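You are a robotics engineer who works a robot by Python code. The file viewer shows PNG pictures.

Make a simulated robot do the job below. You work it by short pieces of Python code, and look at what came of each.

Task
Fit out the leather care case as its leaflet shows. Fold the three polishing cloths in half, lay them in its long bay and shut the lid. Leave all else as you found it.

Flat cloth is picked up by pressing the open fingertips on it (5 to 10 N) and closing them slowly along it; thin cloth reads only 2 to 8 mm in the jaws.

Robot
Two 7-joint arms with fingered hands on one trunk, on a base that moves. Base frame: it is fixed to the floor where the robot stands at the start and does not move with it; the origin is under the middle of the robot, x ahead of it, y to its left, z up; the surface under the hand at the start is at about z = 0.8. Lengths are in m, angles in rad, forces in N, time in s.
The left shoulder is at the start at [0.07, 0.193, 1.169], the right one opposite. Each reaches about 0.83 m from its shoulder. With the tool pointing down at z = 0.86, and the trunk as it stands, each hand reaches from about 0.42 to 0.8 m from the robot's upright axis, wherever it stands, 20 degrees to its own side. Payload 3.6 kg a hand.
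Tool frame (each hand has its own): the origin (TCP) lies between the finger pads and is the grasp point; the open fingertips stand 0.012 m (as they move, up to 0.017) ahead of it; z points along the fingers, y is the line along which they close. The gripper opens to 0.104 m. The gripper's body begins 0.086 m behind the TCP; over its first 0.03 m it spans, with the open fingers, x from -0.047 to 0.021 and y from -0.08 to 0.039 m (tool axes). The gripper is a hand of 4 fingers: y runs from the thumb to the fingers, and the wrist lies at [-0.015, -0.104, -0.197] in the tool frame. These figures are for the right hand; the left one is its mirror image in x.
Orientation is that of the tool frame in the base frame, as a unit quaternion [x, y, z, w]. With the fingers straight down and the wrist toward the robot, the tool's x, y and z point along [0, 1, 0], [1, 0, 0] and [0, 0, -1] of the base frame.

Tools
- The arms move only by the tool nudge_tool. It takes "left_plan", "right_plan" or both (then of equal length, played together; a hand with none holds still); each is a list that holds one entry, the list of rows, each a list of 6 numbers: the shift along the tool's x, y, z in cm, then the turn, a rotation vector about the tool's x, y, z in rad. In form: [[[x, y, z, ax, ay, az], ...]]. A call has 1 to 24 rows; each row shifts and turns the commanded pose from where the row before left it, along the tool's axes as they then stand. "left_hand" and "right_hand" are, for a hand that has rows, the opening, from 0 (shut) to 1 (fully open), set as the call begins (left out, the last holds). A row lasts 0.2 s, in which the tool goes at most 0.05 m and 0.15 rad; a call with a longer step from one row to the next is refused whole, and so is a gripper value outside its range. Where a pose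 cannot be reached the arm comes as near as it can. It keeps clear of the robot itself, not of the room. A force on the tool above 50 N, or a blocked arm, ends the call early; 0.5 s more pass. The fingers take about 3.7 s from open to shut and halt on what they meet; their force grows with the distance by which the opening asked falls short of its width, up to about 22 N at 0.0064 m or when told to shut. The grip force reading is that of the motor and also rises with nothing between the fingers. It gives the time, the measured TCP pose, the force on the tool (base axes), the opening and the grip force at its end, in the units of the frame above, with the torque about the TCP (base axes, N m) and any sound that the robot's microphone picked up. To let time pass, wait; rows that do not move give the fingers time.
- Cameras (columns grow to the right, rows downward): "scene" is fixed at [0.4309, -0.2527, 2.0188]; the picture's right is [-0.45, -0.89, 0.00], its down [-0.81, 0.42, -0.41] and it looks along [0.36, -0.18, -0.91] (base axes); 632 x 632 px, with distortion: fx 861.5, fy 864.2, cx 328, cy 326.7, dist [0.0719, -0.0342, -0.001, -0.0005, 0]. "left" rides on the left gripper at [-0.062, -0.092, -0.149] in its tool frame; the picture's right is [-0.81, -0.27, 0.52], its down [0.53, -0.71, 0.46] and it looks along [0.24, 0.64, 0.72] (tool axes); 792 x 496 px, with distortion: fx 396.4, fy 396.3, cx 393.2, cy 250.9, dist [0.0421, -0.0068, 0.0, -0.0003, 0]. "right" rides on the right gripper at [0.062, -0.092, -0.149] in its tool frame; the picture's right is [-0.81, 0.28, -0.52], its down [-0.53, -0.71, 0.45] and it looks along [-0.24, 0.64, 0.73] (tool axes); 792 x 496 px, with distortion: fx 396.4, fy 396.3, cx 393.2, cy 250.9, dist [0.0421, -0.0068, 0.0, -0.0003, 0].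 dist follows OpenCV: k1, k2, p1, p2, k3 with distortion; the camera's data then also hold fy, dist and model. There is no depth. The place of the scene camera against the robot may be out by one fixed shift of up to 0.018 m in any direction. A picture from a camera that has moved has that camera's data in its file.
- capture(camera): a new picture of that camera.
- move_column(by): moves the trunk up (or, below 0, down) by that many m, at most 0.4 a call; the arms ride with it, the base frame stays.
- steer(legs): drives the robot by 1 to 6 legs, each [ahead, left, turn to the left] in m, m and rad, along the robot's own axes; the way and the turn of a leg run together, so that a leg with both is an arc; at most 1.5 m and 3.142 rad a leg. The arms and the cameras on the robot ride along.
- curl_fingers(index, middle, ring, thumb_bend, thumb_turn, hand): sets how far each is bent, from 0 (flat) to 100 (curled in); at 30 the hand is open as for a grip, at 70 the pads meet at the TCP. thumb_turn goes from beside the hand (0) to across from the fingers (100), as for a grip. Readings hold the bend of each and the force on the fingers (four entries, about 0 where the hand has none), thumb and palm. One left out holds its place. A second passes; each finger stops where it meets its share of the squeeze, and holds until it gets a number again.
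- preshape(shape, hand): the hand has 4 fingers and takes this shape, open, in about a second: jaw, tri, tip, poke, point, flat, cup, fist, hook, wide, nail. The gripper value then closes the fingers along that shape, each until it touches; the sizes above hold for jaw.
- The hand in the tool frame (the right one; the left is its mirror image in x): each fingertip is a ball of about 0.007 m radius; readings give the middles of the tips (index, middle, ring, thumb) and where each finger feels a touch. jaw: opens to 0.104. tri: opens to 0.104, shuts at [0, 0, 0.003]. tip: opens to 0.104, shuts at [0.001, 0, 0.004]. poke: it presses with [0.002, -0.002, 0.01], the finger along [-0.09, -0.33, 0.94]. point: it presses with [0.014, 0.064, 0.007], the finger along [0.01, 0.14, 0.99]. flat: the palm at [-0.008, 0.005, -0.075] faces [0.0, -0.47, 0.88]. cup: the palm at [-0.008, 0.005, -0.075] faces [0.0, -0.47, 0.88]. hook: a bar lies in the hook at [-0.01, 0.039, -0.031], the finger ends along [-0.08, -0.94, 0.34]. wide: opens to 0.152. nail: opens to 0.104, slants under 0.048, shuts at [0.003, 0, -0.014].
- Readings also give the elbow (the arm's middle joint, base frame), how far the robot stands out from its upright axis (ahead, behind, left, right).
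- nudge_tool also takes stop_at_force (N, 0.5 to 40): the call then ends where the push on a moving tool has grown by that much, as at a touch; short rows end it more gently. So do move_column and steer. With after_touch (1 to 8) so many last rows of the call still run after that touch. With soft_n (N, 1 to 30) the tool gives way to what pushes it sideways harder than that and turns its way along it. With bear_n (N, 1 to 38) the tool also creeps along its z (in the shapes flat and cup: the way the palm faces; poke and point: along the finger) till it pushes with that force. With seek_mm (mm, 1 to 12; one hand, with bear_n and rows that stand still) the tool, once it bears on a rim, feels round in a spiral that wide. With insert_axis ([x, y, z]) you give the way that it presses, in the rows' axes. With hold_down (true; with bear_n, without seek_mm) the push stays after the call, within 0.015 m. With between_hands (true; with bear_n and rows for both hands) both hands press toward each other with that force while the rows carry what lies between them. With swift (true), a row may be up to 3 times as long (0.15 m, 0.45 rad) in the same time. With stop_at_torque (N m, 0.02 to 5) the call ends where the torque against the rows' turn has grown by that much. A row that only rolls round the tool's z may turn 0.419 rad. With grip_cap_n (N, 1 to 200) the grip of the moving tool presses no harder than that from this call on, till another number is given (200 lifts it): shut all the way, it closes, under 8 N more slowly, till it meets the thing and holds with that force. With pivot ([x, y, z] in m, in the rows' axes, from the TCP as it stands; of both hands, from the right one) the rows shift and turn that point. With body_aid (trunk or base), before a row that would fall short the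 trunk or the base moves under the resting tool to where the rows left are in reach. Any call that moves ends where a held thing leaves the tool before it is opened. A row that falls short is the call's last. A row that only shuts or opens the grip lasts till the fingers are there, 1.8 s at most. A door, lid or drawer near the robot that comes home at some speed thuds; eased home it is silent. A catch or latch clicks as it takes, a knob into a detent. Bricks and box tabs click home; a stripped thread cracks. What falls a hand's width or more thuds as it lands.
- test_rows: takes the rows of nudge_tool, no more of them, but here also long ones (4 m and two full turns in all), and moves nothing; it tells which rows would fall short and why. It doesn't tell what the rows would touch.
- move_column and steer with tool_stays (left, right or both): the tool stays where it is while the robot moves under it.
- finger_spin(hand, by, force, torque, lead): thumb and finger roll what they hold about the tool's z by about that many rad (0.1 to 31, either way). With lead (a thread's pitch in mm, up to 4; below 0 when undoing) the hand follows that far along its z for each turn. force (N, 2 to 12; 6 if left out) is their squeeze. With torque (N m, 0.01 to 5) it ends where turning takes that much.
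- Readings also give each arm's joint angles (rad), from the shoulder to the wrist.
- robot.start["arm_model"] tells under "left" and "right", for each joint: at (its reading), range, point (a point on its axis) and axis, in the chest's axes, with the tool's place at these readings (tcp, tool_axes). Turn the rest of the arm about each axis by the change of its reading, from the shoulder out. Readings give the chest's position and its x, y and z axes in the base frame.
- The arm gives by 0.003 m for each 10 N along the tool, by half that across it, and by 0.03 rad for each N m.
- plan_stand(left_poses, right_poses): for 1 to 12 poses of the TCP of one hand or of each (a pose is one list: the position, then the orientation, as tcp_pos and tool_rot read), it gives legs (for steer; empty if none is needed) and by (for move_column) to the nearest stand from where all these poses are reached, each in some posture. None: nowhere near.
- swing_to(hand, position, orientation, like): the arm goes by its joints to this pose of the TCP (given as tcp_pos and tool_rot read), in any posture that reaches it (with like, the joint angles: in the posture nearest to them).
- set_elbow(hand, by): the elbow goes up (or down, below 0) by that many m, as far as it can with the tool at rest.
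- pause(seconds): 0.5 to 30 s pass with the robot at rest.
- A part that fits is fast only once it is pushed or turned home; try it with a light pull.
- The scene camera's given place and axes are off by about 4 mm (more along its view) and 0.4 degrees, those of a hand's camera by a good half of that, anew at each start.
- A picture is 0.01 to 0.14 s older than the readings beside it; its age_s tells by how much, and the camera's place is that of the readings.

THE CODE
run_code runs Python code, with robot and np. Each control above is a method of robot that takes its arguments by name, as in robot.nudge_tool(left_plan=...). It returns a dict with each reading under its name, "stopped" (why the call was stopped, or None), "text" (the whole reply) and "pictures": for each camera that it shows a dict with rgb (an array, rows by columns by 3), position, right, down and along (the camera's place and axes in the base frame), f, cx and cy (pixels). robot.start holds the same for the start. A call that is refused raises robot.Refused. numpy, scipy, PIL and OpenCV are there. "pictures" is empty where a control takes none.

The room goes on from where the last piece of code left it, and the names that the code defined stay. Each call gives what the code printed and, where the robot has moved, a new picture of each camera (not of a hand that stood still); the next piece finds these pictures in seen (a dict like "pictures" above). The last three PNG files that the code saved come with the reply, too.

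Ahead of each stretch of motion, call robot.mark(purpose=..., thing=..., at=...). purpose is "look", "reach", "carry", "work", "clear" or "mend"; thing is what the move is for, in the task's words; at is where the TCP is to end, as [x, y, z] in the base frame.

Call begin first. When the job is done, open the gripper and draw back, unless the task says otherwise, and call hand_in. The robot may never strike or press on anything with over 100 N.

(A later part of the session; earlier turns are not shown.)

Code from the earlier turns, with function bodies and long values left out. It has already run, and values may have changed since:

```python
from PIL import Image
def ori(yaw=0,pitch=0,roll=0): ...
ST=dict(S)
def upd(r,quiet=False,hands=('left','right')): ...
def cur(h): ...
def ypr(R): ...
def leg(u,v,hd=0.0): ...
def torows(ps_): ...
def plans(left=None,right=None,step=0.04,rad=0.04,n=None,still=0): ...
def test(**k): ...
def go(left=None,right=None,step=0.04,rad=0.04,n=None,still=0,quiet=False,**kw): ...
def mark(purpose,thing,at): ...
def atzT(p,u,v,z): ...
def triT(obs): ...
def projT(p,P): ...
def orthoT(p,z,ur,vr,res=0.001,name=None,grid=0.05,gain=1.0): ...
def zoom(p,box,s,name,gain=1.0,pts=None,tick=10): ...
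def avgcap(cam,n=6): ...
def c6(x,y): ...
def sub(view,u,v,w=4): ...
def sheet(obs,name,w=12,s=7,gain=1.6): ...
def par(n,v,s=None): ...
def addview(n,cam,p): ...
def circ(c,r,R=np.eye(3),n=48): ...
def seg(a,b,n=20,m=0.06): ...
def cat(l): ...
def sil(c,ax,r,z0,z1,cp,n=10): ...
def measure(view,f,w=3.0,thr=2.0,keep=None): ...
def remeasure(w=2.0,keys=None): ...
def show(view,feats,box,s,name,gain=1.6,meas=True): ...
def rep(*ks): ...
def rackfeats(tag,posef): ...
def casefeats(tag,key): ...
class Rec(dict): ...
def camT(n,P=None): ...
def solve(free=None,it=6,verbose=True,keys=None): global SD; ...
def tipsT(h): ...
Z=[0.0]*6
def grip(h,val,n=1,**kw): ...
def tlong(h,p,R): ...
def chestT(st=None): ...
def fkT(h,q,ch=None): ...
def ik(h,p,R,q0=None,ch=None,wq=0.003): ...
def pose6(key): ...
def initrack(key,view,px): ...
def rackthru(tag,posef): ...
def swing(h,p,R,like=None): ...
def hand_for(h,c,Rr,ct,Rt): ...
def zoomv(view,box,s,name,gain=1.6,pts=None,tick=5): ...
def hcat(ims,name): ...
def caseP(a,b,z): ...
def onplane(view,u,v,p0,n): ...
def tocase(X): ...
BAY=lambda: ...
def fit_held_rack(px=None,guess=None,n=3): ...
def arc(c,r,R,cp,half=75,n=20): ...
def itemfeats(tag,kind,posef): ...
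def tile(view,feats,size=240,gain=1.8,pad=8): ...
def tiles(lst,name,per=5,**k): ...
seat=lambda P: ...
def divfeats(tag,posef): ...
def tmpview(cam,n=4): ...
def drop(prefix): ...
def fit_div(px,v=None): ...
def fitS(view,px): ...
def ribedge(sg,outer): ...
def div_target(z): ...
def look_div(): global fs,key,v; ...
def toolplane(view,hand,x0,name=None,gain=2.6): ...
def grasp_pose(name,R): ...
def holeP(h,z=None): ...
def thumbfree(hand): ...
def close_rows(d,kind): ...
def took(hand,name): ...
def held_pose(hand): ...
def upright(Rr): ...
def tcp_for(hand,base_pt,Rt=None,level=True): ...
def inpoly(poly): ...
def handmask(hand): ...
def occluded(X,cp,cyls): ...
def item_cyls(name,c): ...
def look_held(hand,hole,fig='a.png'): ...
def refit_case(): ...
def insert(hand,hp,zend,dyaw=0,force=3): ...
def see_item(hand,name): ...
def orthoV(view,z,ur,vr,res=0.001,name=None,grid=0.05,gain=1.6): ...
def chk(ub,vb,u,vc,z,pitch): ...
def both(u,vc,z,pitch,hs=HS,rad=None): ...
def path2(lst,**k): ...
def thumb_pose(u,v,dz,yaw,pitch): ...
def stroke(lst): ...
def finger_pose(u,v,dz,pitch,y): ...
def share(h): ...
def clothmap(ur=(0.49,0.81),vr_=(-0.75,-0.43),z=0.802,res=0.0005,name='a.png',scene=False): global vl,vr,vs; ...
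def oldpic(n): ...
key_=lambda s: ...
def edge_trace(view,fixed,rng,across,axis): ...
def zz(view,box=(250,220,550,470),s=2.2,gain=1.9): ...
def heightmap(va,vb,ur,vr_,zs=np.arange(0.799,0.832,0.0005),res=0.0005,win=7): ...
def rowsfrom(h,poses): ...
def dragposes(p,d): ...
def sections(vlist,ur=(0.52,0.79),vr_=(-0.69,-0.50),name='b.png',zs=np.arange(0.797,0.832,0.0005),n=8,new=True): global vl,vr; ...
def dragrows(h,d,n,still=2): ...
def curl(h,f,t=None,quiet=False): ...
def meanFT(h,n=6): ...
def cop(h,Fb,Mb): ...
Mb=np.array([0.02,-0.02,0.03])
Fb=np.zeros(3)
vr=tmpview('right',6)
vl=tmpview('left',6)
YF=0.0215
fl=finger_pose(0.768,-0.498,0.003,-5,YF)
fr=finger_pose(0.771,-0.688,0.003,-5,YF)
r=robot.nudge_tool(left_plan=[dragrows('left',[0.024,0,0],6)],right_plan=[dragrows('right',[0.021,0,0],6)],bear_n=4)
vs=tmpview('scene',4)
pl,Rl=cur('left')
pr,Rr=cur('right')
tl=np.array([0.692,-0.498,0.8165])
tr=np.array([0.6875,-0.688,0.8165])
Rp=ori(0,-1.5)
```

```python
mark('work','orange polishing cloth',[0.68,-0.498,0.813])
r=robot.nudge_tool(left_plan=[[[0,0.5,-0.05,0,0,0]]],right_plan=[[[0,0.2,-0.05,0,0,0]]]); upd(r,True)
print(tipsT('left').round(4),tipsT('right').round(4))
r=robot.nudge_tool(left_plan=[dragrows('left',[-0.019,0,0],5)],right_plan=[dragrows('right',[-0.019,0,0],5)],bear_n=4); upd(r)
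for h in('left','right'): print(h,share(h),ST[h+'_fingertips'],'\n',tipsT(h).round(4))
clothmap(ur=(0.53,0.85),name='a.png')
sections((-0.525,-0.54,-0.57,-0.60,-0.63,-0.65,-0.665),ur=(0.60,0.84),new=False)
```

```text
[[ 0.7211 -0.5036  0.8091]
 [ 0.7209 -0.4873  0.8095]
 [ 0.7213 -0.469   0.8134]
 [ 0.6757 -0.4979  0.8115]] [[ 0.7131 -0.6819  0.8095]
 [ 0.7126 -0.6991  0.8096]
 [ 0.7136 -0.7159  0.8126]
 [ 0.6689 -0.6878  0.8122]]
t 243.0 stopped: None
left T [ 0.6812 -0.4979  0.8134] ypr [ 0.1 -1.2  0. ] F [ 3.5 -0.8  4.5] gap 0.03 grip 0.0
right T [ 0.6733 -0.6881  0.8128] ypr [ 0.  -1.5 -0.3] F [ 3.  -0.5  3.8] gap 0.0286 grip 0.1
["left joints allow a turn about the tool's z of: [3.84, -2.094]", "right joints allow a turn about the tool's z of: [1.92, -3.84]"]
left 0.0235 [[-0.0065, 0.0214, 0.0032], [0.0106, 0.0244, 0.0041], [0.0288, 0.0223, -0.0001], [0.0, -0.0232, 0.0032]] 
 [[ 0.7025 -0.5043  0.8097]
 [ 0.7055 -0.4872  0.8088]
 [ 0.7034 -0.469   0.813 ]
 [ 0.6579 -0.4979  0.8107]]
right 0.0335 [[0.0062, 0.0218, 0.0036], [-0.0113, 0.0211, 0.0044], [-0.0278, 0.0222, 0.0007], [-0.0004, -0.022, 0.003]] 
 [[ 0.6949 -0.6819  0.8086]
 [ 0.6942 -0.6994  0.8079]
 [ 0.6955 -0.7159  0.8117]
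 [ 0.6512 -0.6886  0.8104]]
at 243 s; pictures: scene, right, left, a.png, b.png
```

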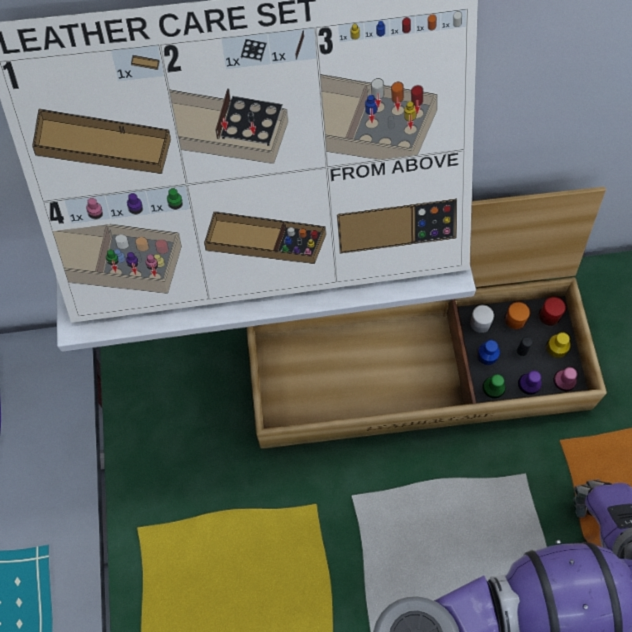

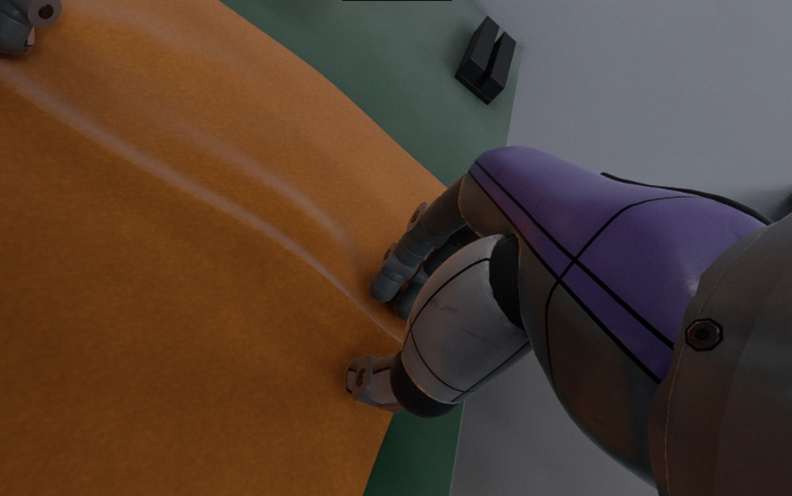

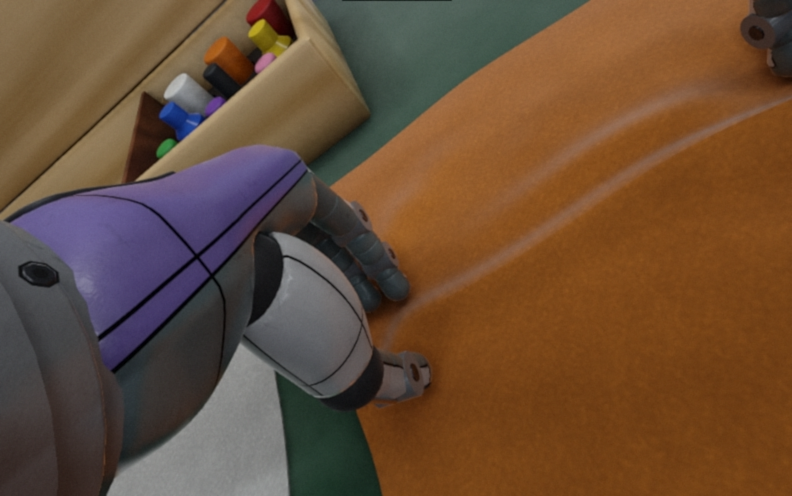

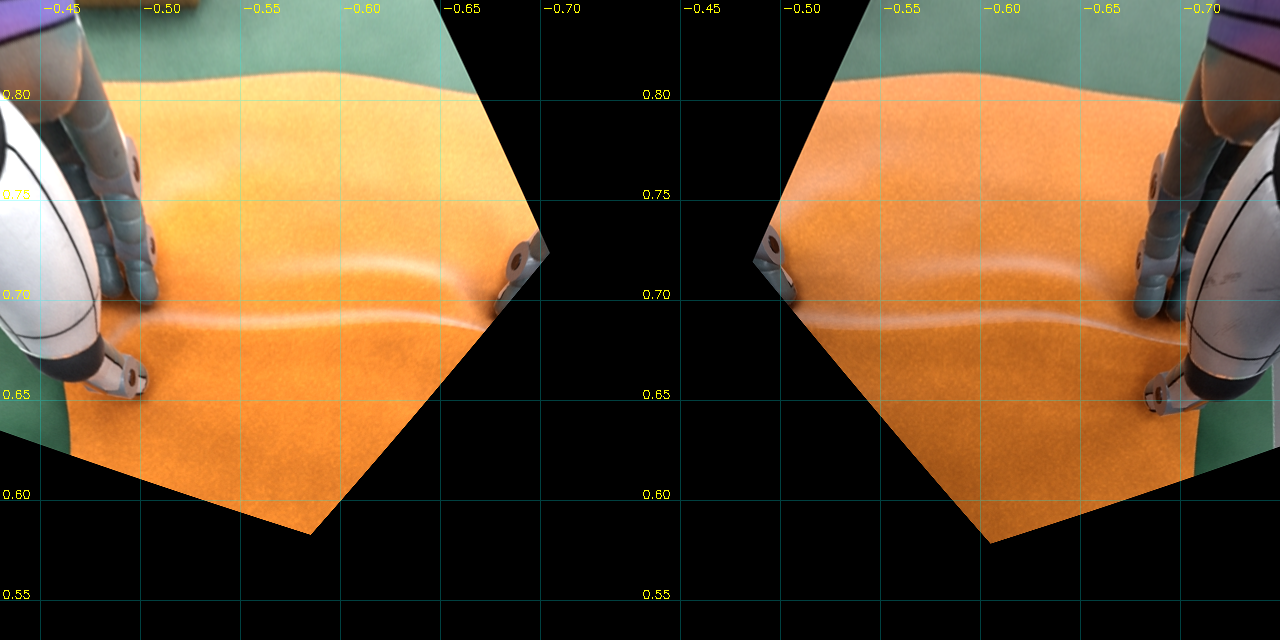

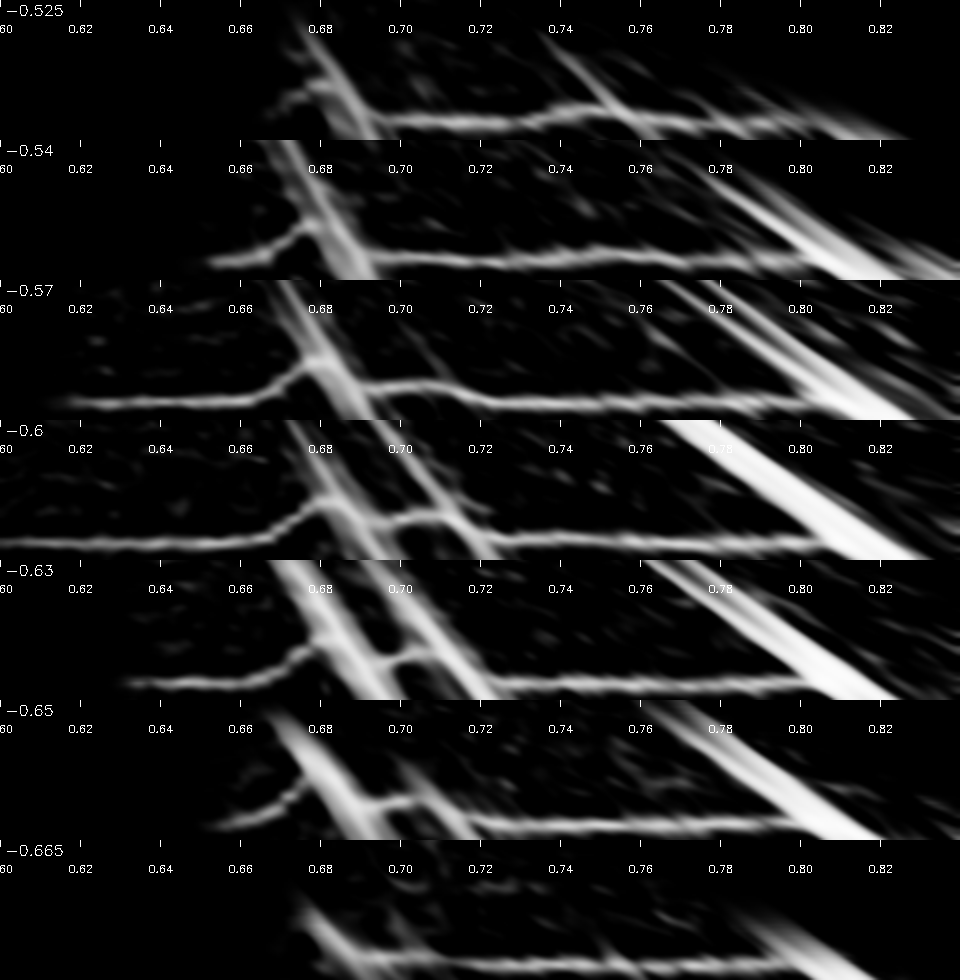

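```python
r=robot.nudge_tool(left_plan=[dragrows('left',[-0.014,0,0],4,0)],right_plan=[dragrows('right',[-0.011,0,0],4,0)],bear_n=4); upd(r)
for h in('left','right'): print(h,share(h),ST[h+'_fingertips'],'\n',tipsT(h).round(4))
clothmap(ur=(0.53,0.85),name='a.png')
sections((-0.525,-0.54,-0.57,-0.60,-0.63,-0.65,-0.665),ur=(0.60,0.84),new=False)
Image.fromarray(np.hstack([zoomv(vl,(330,250,490,440),4,None,gain=1.7),zoomv(vr,(300,250,460,440),4,None,gain=2.3)])).save('c.png')
```

```text
t 244.3 stopped: None
left T [ 0.667  -0.4978  0.8133] ypr [ 0.2 -1.3 -0.1] F [2.6 0.2 4.2] gap 0.0297 grip 0.0
right T [ 0.6629 -0.6888  0.8133] ypr [ 0.  -1.3 -0.3] F [ 2.6 -0.7  3.8] gap 0.0286 grip 0.0
["left joints allow a turn about the tool's z of: [4.014, -1.745]", "right joints allow a turn about the tool's z of: [1.92, -3.84]"]
left 0.0417 [[-0.0058, 0.0256, 0.0045], [0.011, 0.0199, 0.0029], [0.0288, 0.0223, -0.0001], [0.0, -0.0232, 0.0032]] 
 [[ 0.6925 -0.5035  0.8082]
 [ 0.6868 -0.4867  0.8099]
 [ 0.6892 -0.4689  0.8129]
 [ 0.6437 -0.4979  0.8106]]
right 0.0405 [[0.0075, 0.0239, 0.0048], [-0.0112, 0.0216, 0.004], [-0.0278, 0.0222, 0.0007], [-0.0004, -0.022, 0.003]] 
 [[ 0.6866 -0.6813  0.8079]
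 [ 0.6844 -0.7     0.8089]
 [ 0.6851 -0.7166  0.8122]
 [ 0.6408 -0.6893  0.8108]]
at 245 s; pictures: scene, right, left, a.png, b.png, c.png
```

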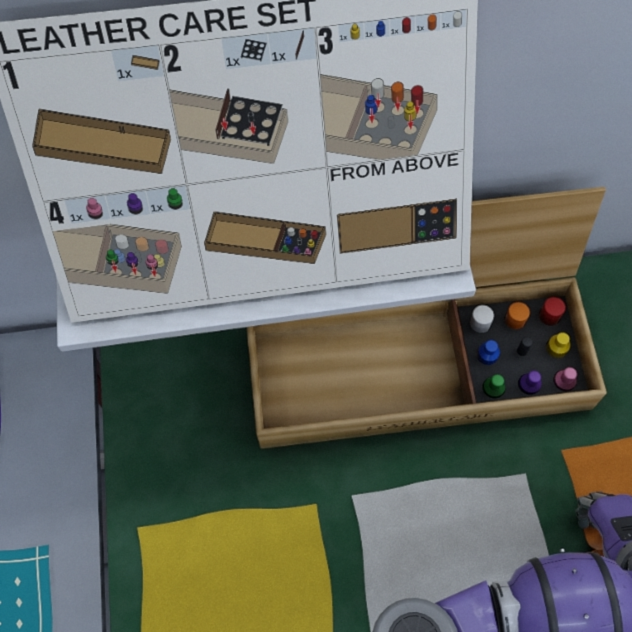

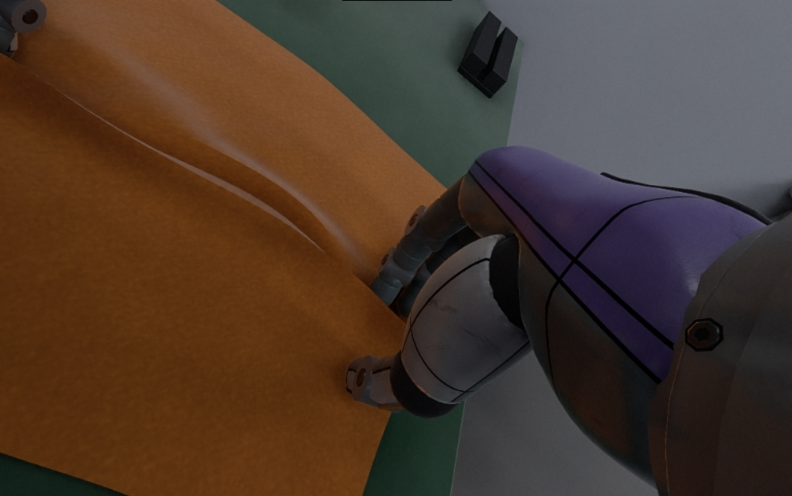

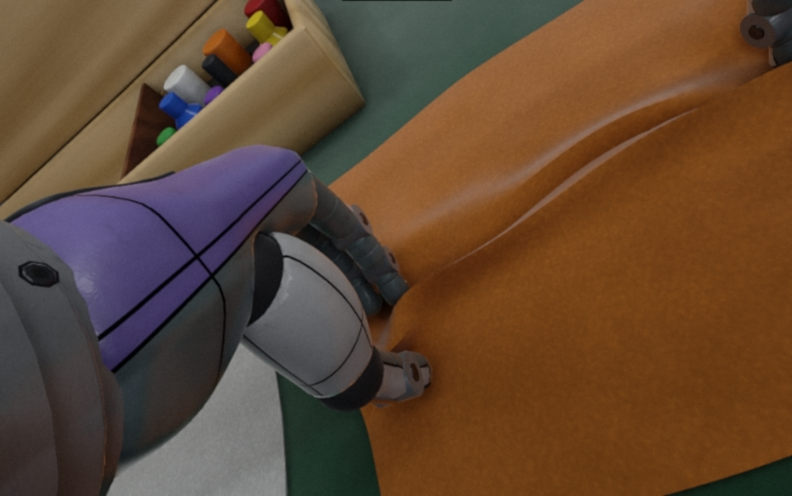

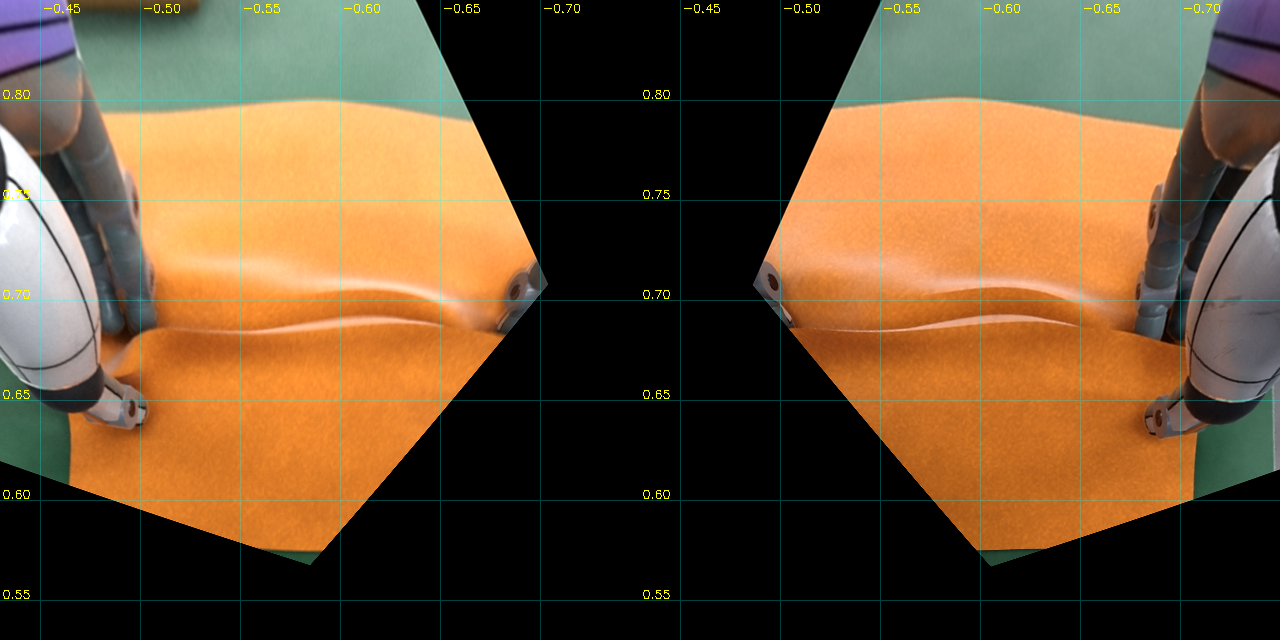

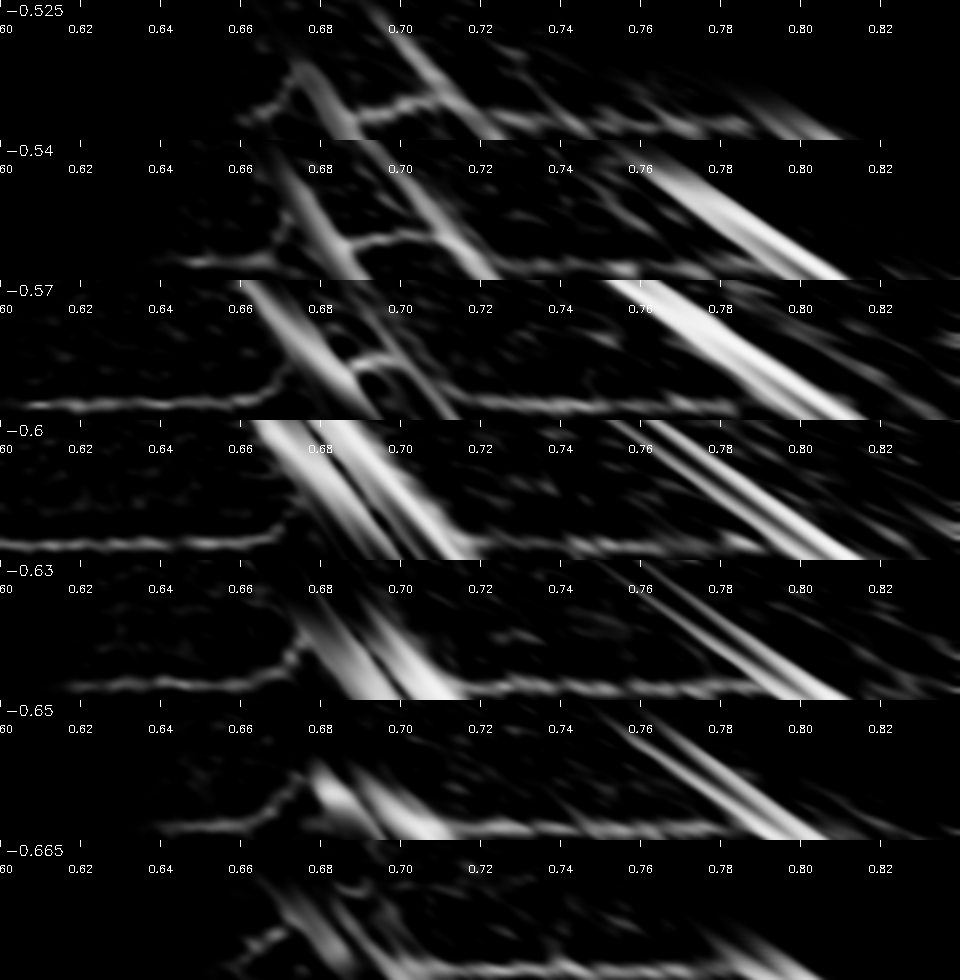

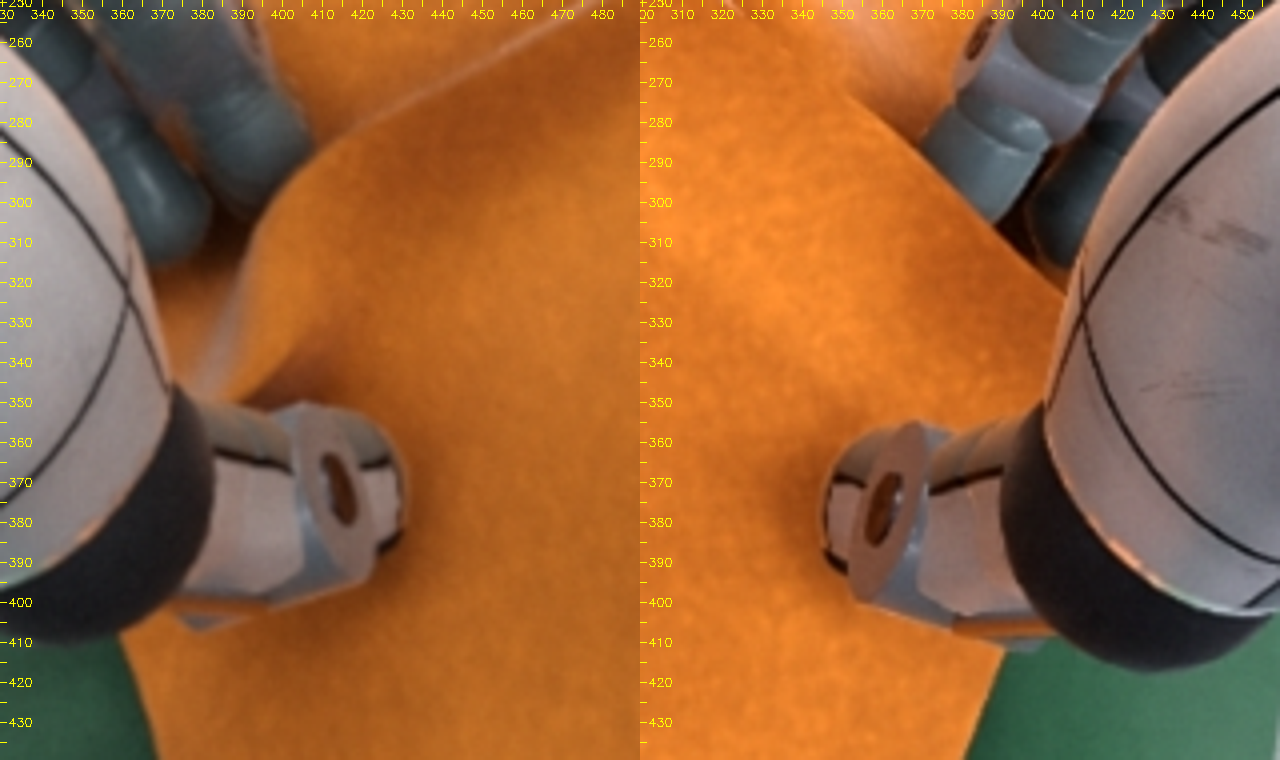

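```python
mark('work','orange polishing cloth',[0.682,-0.498,0.812])
def closerows(h,d=0.015,n=5,pitch=0.3):
    p,R=cur(h); y0,p0,r0=ypr(R)
    return torows([(p,R)]+[(p+[d*k/n,0,-0.0004*k/n],ori(y0,p0+(pitch-p0)*k/n,r0)) for k in range(1,n+1)])+[Z]*2
r=robot.nudge_tool(left_plan=[closerows('left')],right_plan=[closerows('right')],bear_n=5,left_hand=0,right_hand=0); upd(r)
for h in('left','right'): print(h,share(h),ST[h+'_bend'],ST[h+'_finger forces'],ST[h+'_fingertips'],r.get(h+'_touch'),'\n',tipsT(h).round(4))
clothmap(ur=(0.53,0.85),name='a.png')
sections((-0.525,-0.54,-0.57,-0.60,-0.63,-0.65,-0.665),ur=(0.60,0.84),new=False)
Image.fromarray(np.hstack([zoomv(vl,(330,250,490,440),4,None,gain=1.7),zoomv(vr,(300,250,460,440),4,None,gain=2.3)])).save('c.png')
```

```text
t 247.0 stopped: None
left T [ 0.6797 -0.498   0.812 ] ypr [ 0.  -0.2 -0.1] F [-0.5 -0.3  3.3] gap 0.0 grip 21.9
right T [ 0.6753 -0.6872  0.8133] ypr [-0.1 -0.3  0.1] F [-2.7 -0.2  3.6] gap 0.0 grip 21.7
["left joints allow a turn about the tool's z of: [4.014, -1.745]", "right joints allow a turn about the tool's z of: [1.92, -3.84]"]
left -0.0096 [71.0, 71.0, 72.0, 65.0, 100.0] [0.0, 0.0, 0.0, 0.0, 0.5, 0.1] [[-0.0066, -0.001, 0.0029], [0.0107, 0.0023, 0.0023], [0.0277, 0.0003, -0.0001], [0.0, -0.0147, 0.003]] [None, None, None, [-0.0043, -0.0176, 0.012]] 
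 [[ 0.6787 -0.5046  0.8091]
 [ 0.682  -0.4873  0.8097]
 [ 0.68   -0.4703  0.812 ]
 [ 0.665  -0.498   0.8091]]
right -0.0021 [70.0, 70.0, 72.0, 70.0, 100.0] [0.1, 0.0, 0.0, 0.1, 0.0, 0.1] [[0.0046, 0.0029, 0.0038], [-0.011, 0.0047, 0.0039], [-0.0274, 0.0001, 0.0003], [-0.0009, -0.0101, 0.0047]] None 
 [[ 0.6781 -0.6826  0.8095]
 [ 0.6799 -0.6982  0.8094]
 [ 0.6753 -0.7146  0.813 ]
 [ 0.6651 -0.6881  0.8087]]
at 247 s; pictures: scene, right, left, a.png, b.png, c.png
```

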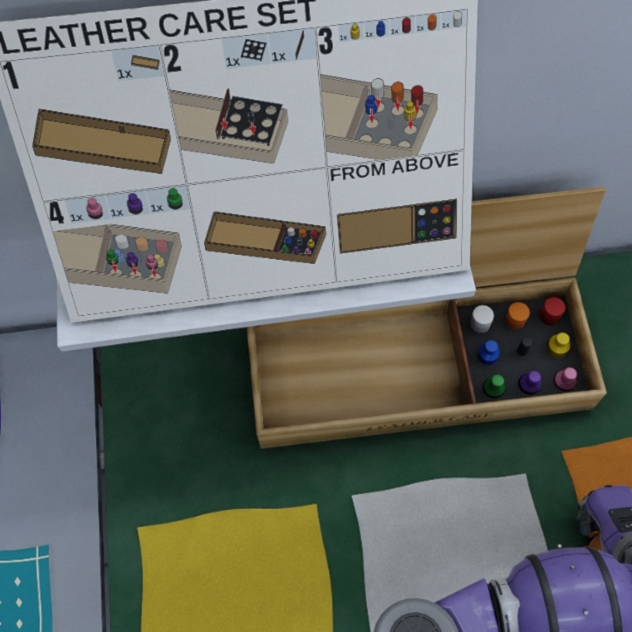

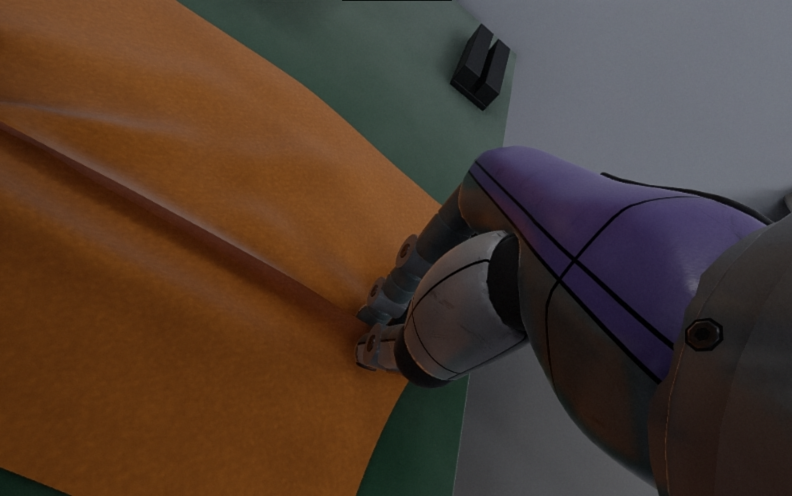

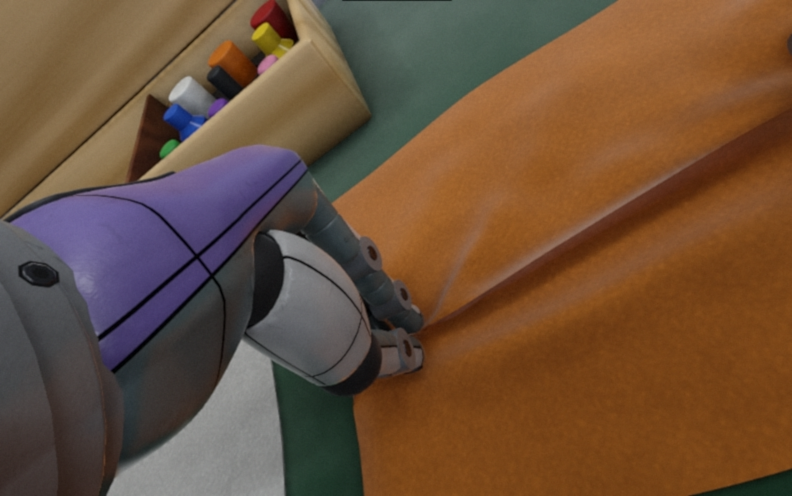

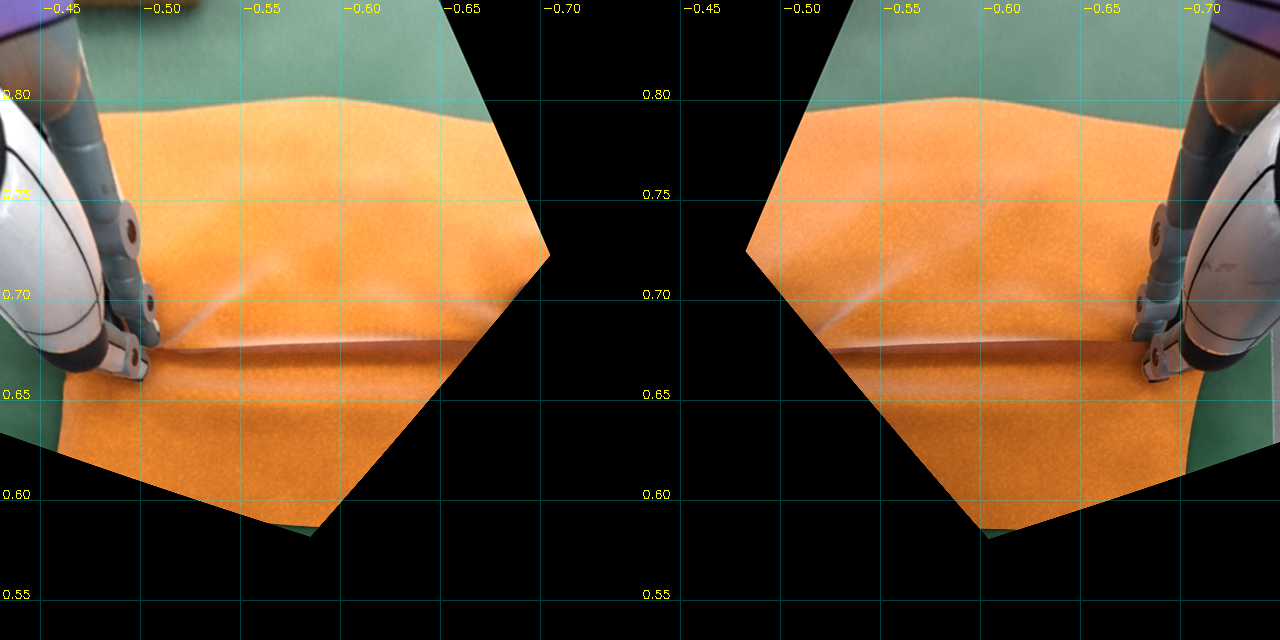

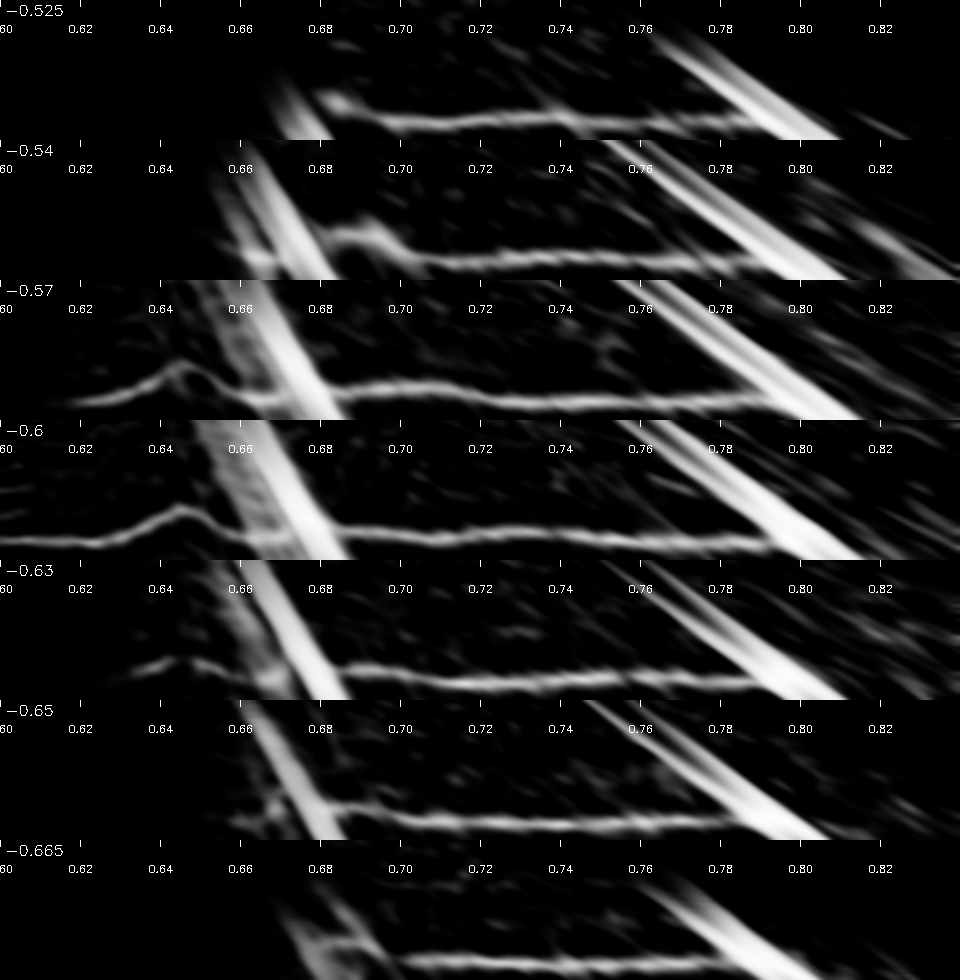

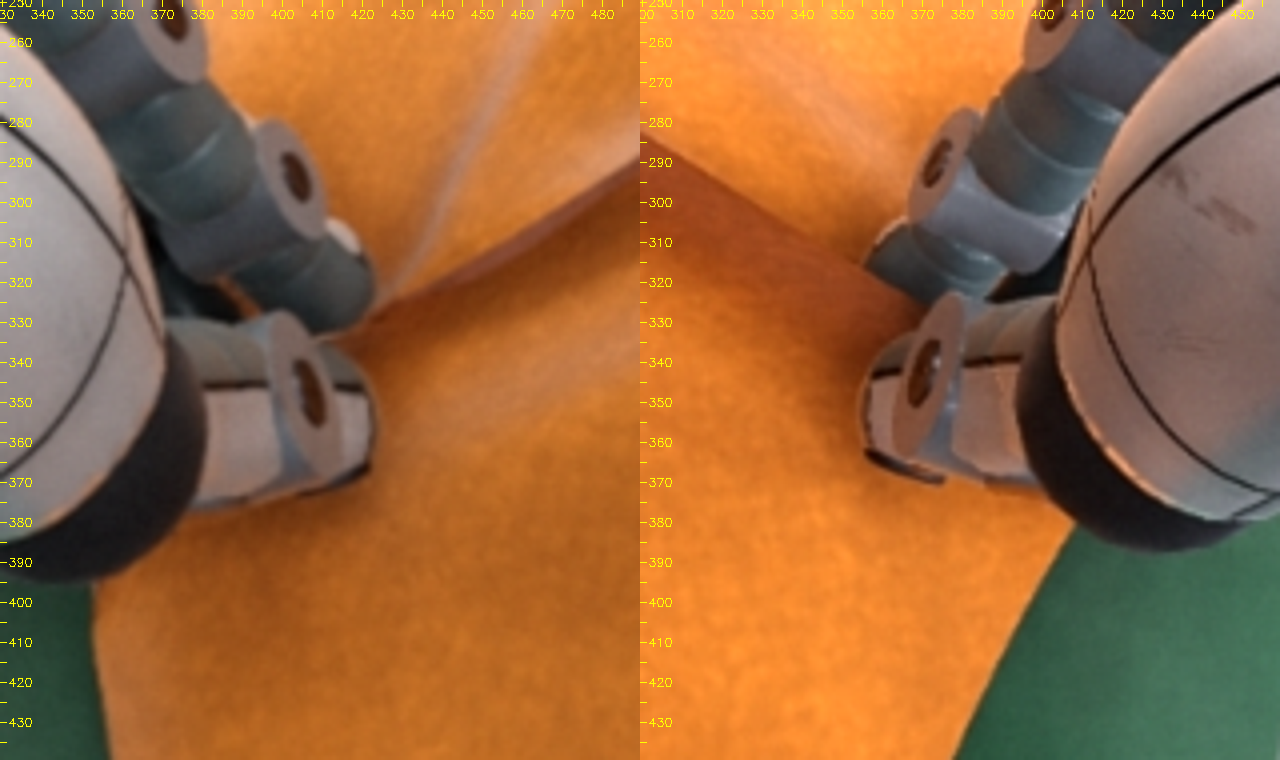

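```python
mark('carry','orange polishing cloth',[0.68,-0.498,0.837])
rw=[[0,0,-0.2,0,0,0],[0,0,-0.3,0,0,0]]+[[0,0,-0.5,0,0,0]]*4
r=robot.nudge_tool(left_plan=[rw],right_plan=[rw]); upd(r)
for h in('left','right'): print(h,ST[h+'_bend'],ST[h+'_finger forces'],ST[h+'_fingertips'],r.get(h+'_touch'))
clothmap(ur=(0.53,0.85),name='a.png')
Image.fromarray(np.hstack([zoomv(vl,(330,250,490,440),4,None,gain=1.7),zoomv(vr,(300,250,460,440),4,None,gain=2.3)])).save('c.png')
```

```text
t 248.9 stopped: None
left T [ 0.6806 -0.4983  0.8354] ypr [ 0.  -0.1 -0.1] F [ 0.5 -0.4 -0.2] gap 0.0 grip 22.2
right T [ 0.6762 -0.6881  0.8368] ypr [-0.1 -0.3  0.1] F [-0.1 -0.   0.1] gap 0.0 grip 22.0
["left joints allow a turn about the tool's z of: [4.014, -1.745]", "right joints allow a turn about the tool's z of: [1.92, -3.84]"]
left [71.0, 71.0, 72.0, 66.0, 100.0] [0.0, 0.1, 0.1, 0.0, 0.0, 0.0] [[-0.0059, 0.0006, 0.0026], [0.0098, 0.0029, 0.0028], [0.0277, 0.0003, -0.0001], [-0.0003, -0.0128, 0.0033]] None
right [70.0, 70.0, 72.0, 70.0, 100.0] [0.1, 0.0, 0.0, 0.0, 0.1, 0.1] [[0.0055, 0.0022, 0.004], [-0.0095, 0.0066, 0.0043], [-0.0274, 0.0001, 0.0003], [0.0002, -0.0099, 0.0029]] None
at 249 s; pictures: scene, right, left, a.png, c.png
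```

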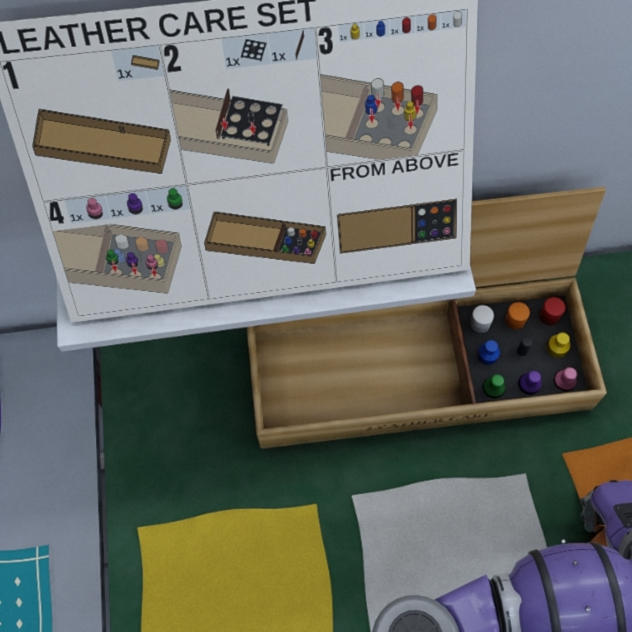

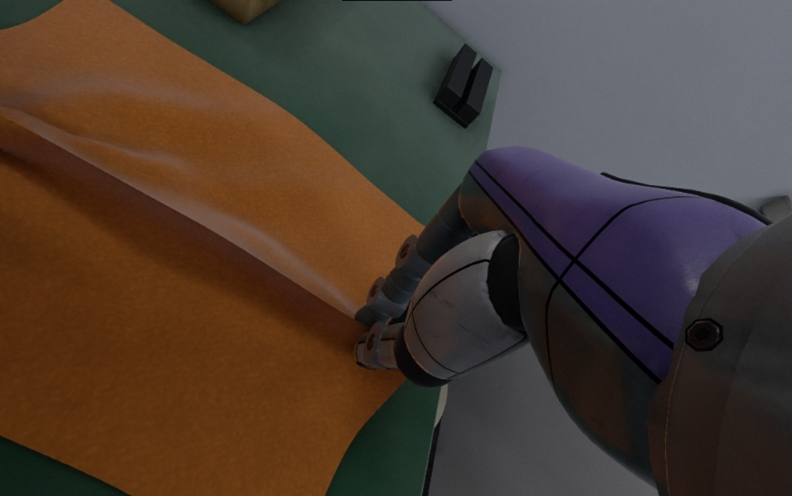

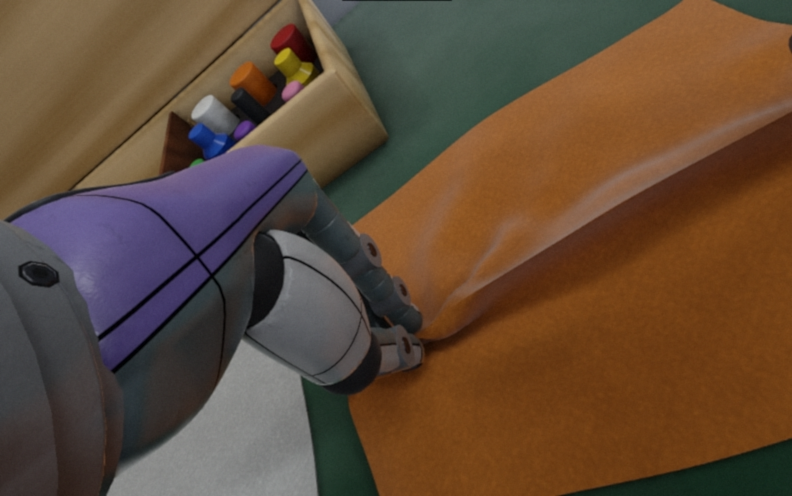

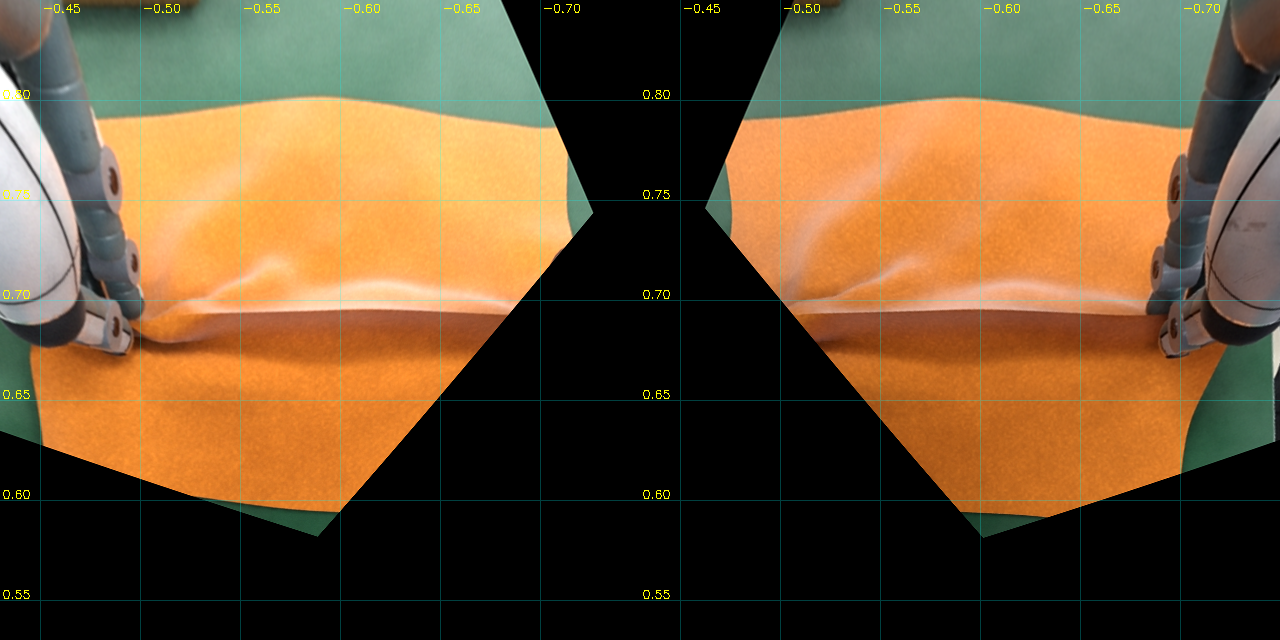

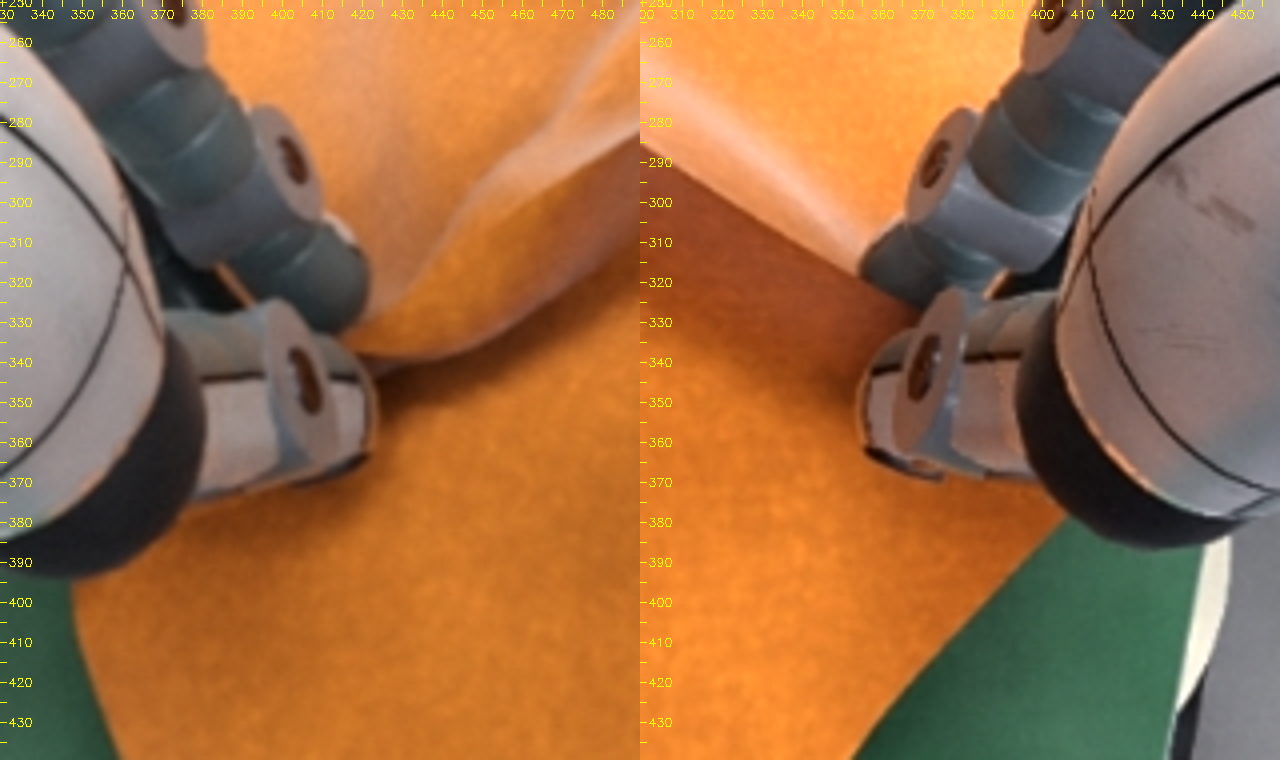

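```python
mark('carry','orange polishing cloth',[0.68,-0.498,0.90])
pl,Rl=cur('left'); pr,Rr=cur('right')
go(left=[(np.array([0.682,-0.499,0.90]),ori(0,0))],right=[(np.array([0.680,-0.688,0.90]),ori(0,0))],n=7)
for h in('left','right'): print(h,ST[h+'_bend'],ST[h+'_fingertips'])
```

```text
t 250.6 stopped: None
left T [ 0.6818 -0.4982  0.8999] ypr [ 0.1 -0.1  0.4] F [ 0.4 -0.5 -0.2] gap 0.0 grip 22.3
right T [ 0.6795 -0.6884  0.8999] ypr [-0.1  0.2 -0.4] F [-0.   0.4 -0.2] gap 0.0 grip 22.5
["left joints allow a turn about the tool's z of: [3.84, -1.92]", "right joints allow a turn about the tool's z of: [2.094, -3.665]"]
left [71.0, 71.0, 72.0, 66.0, 100.0] [[-0.0059, 0.0006, 0.0026], [0.0098, 0.0029, 0.0028], [0.0277, 0.0003, -0.0001], [-0.0003, -0.0128, 0.0033]]
right [70.0, 70.0, 72.0, 70.0, 100.0] [[0.0055, 0.0022, 0.004], [-0.0117, 0.0045, 0.0039], [-0.0274, 0.0001, 0.0003], [0.0002, -0.0099, 0.0029]]
at 251 s; pictures: scene, right, left
```

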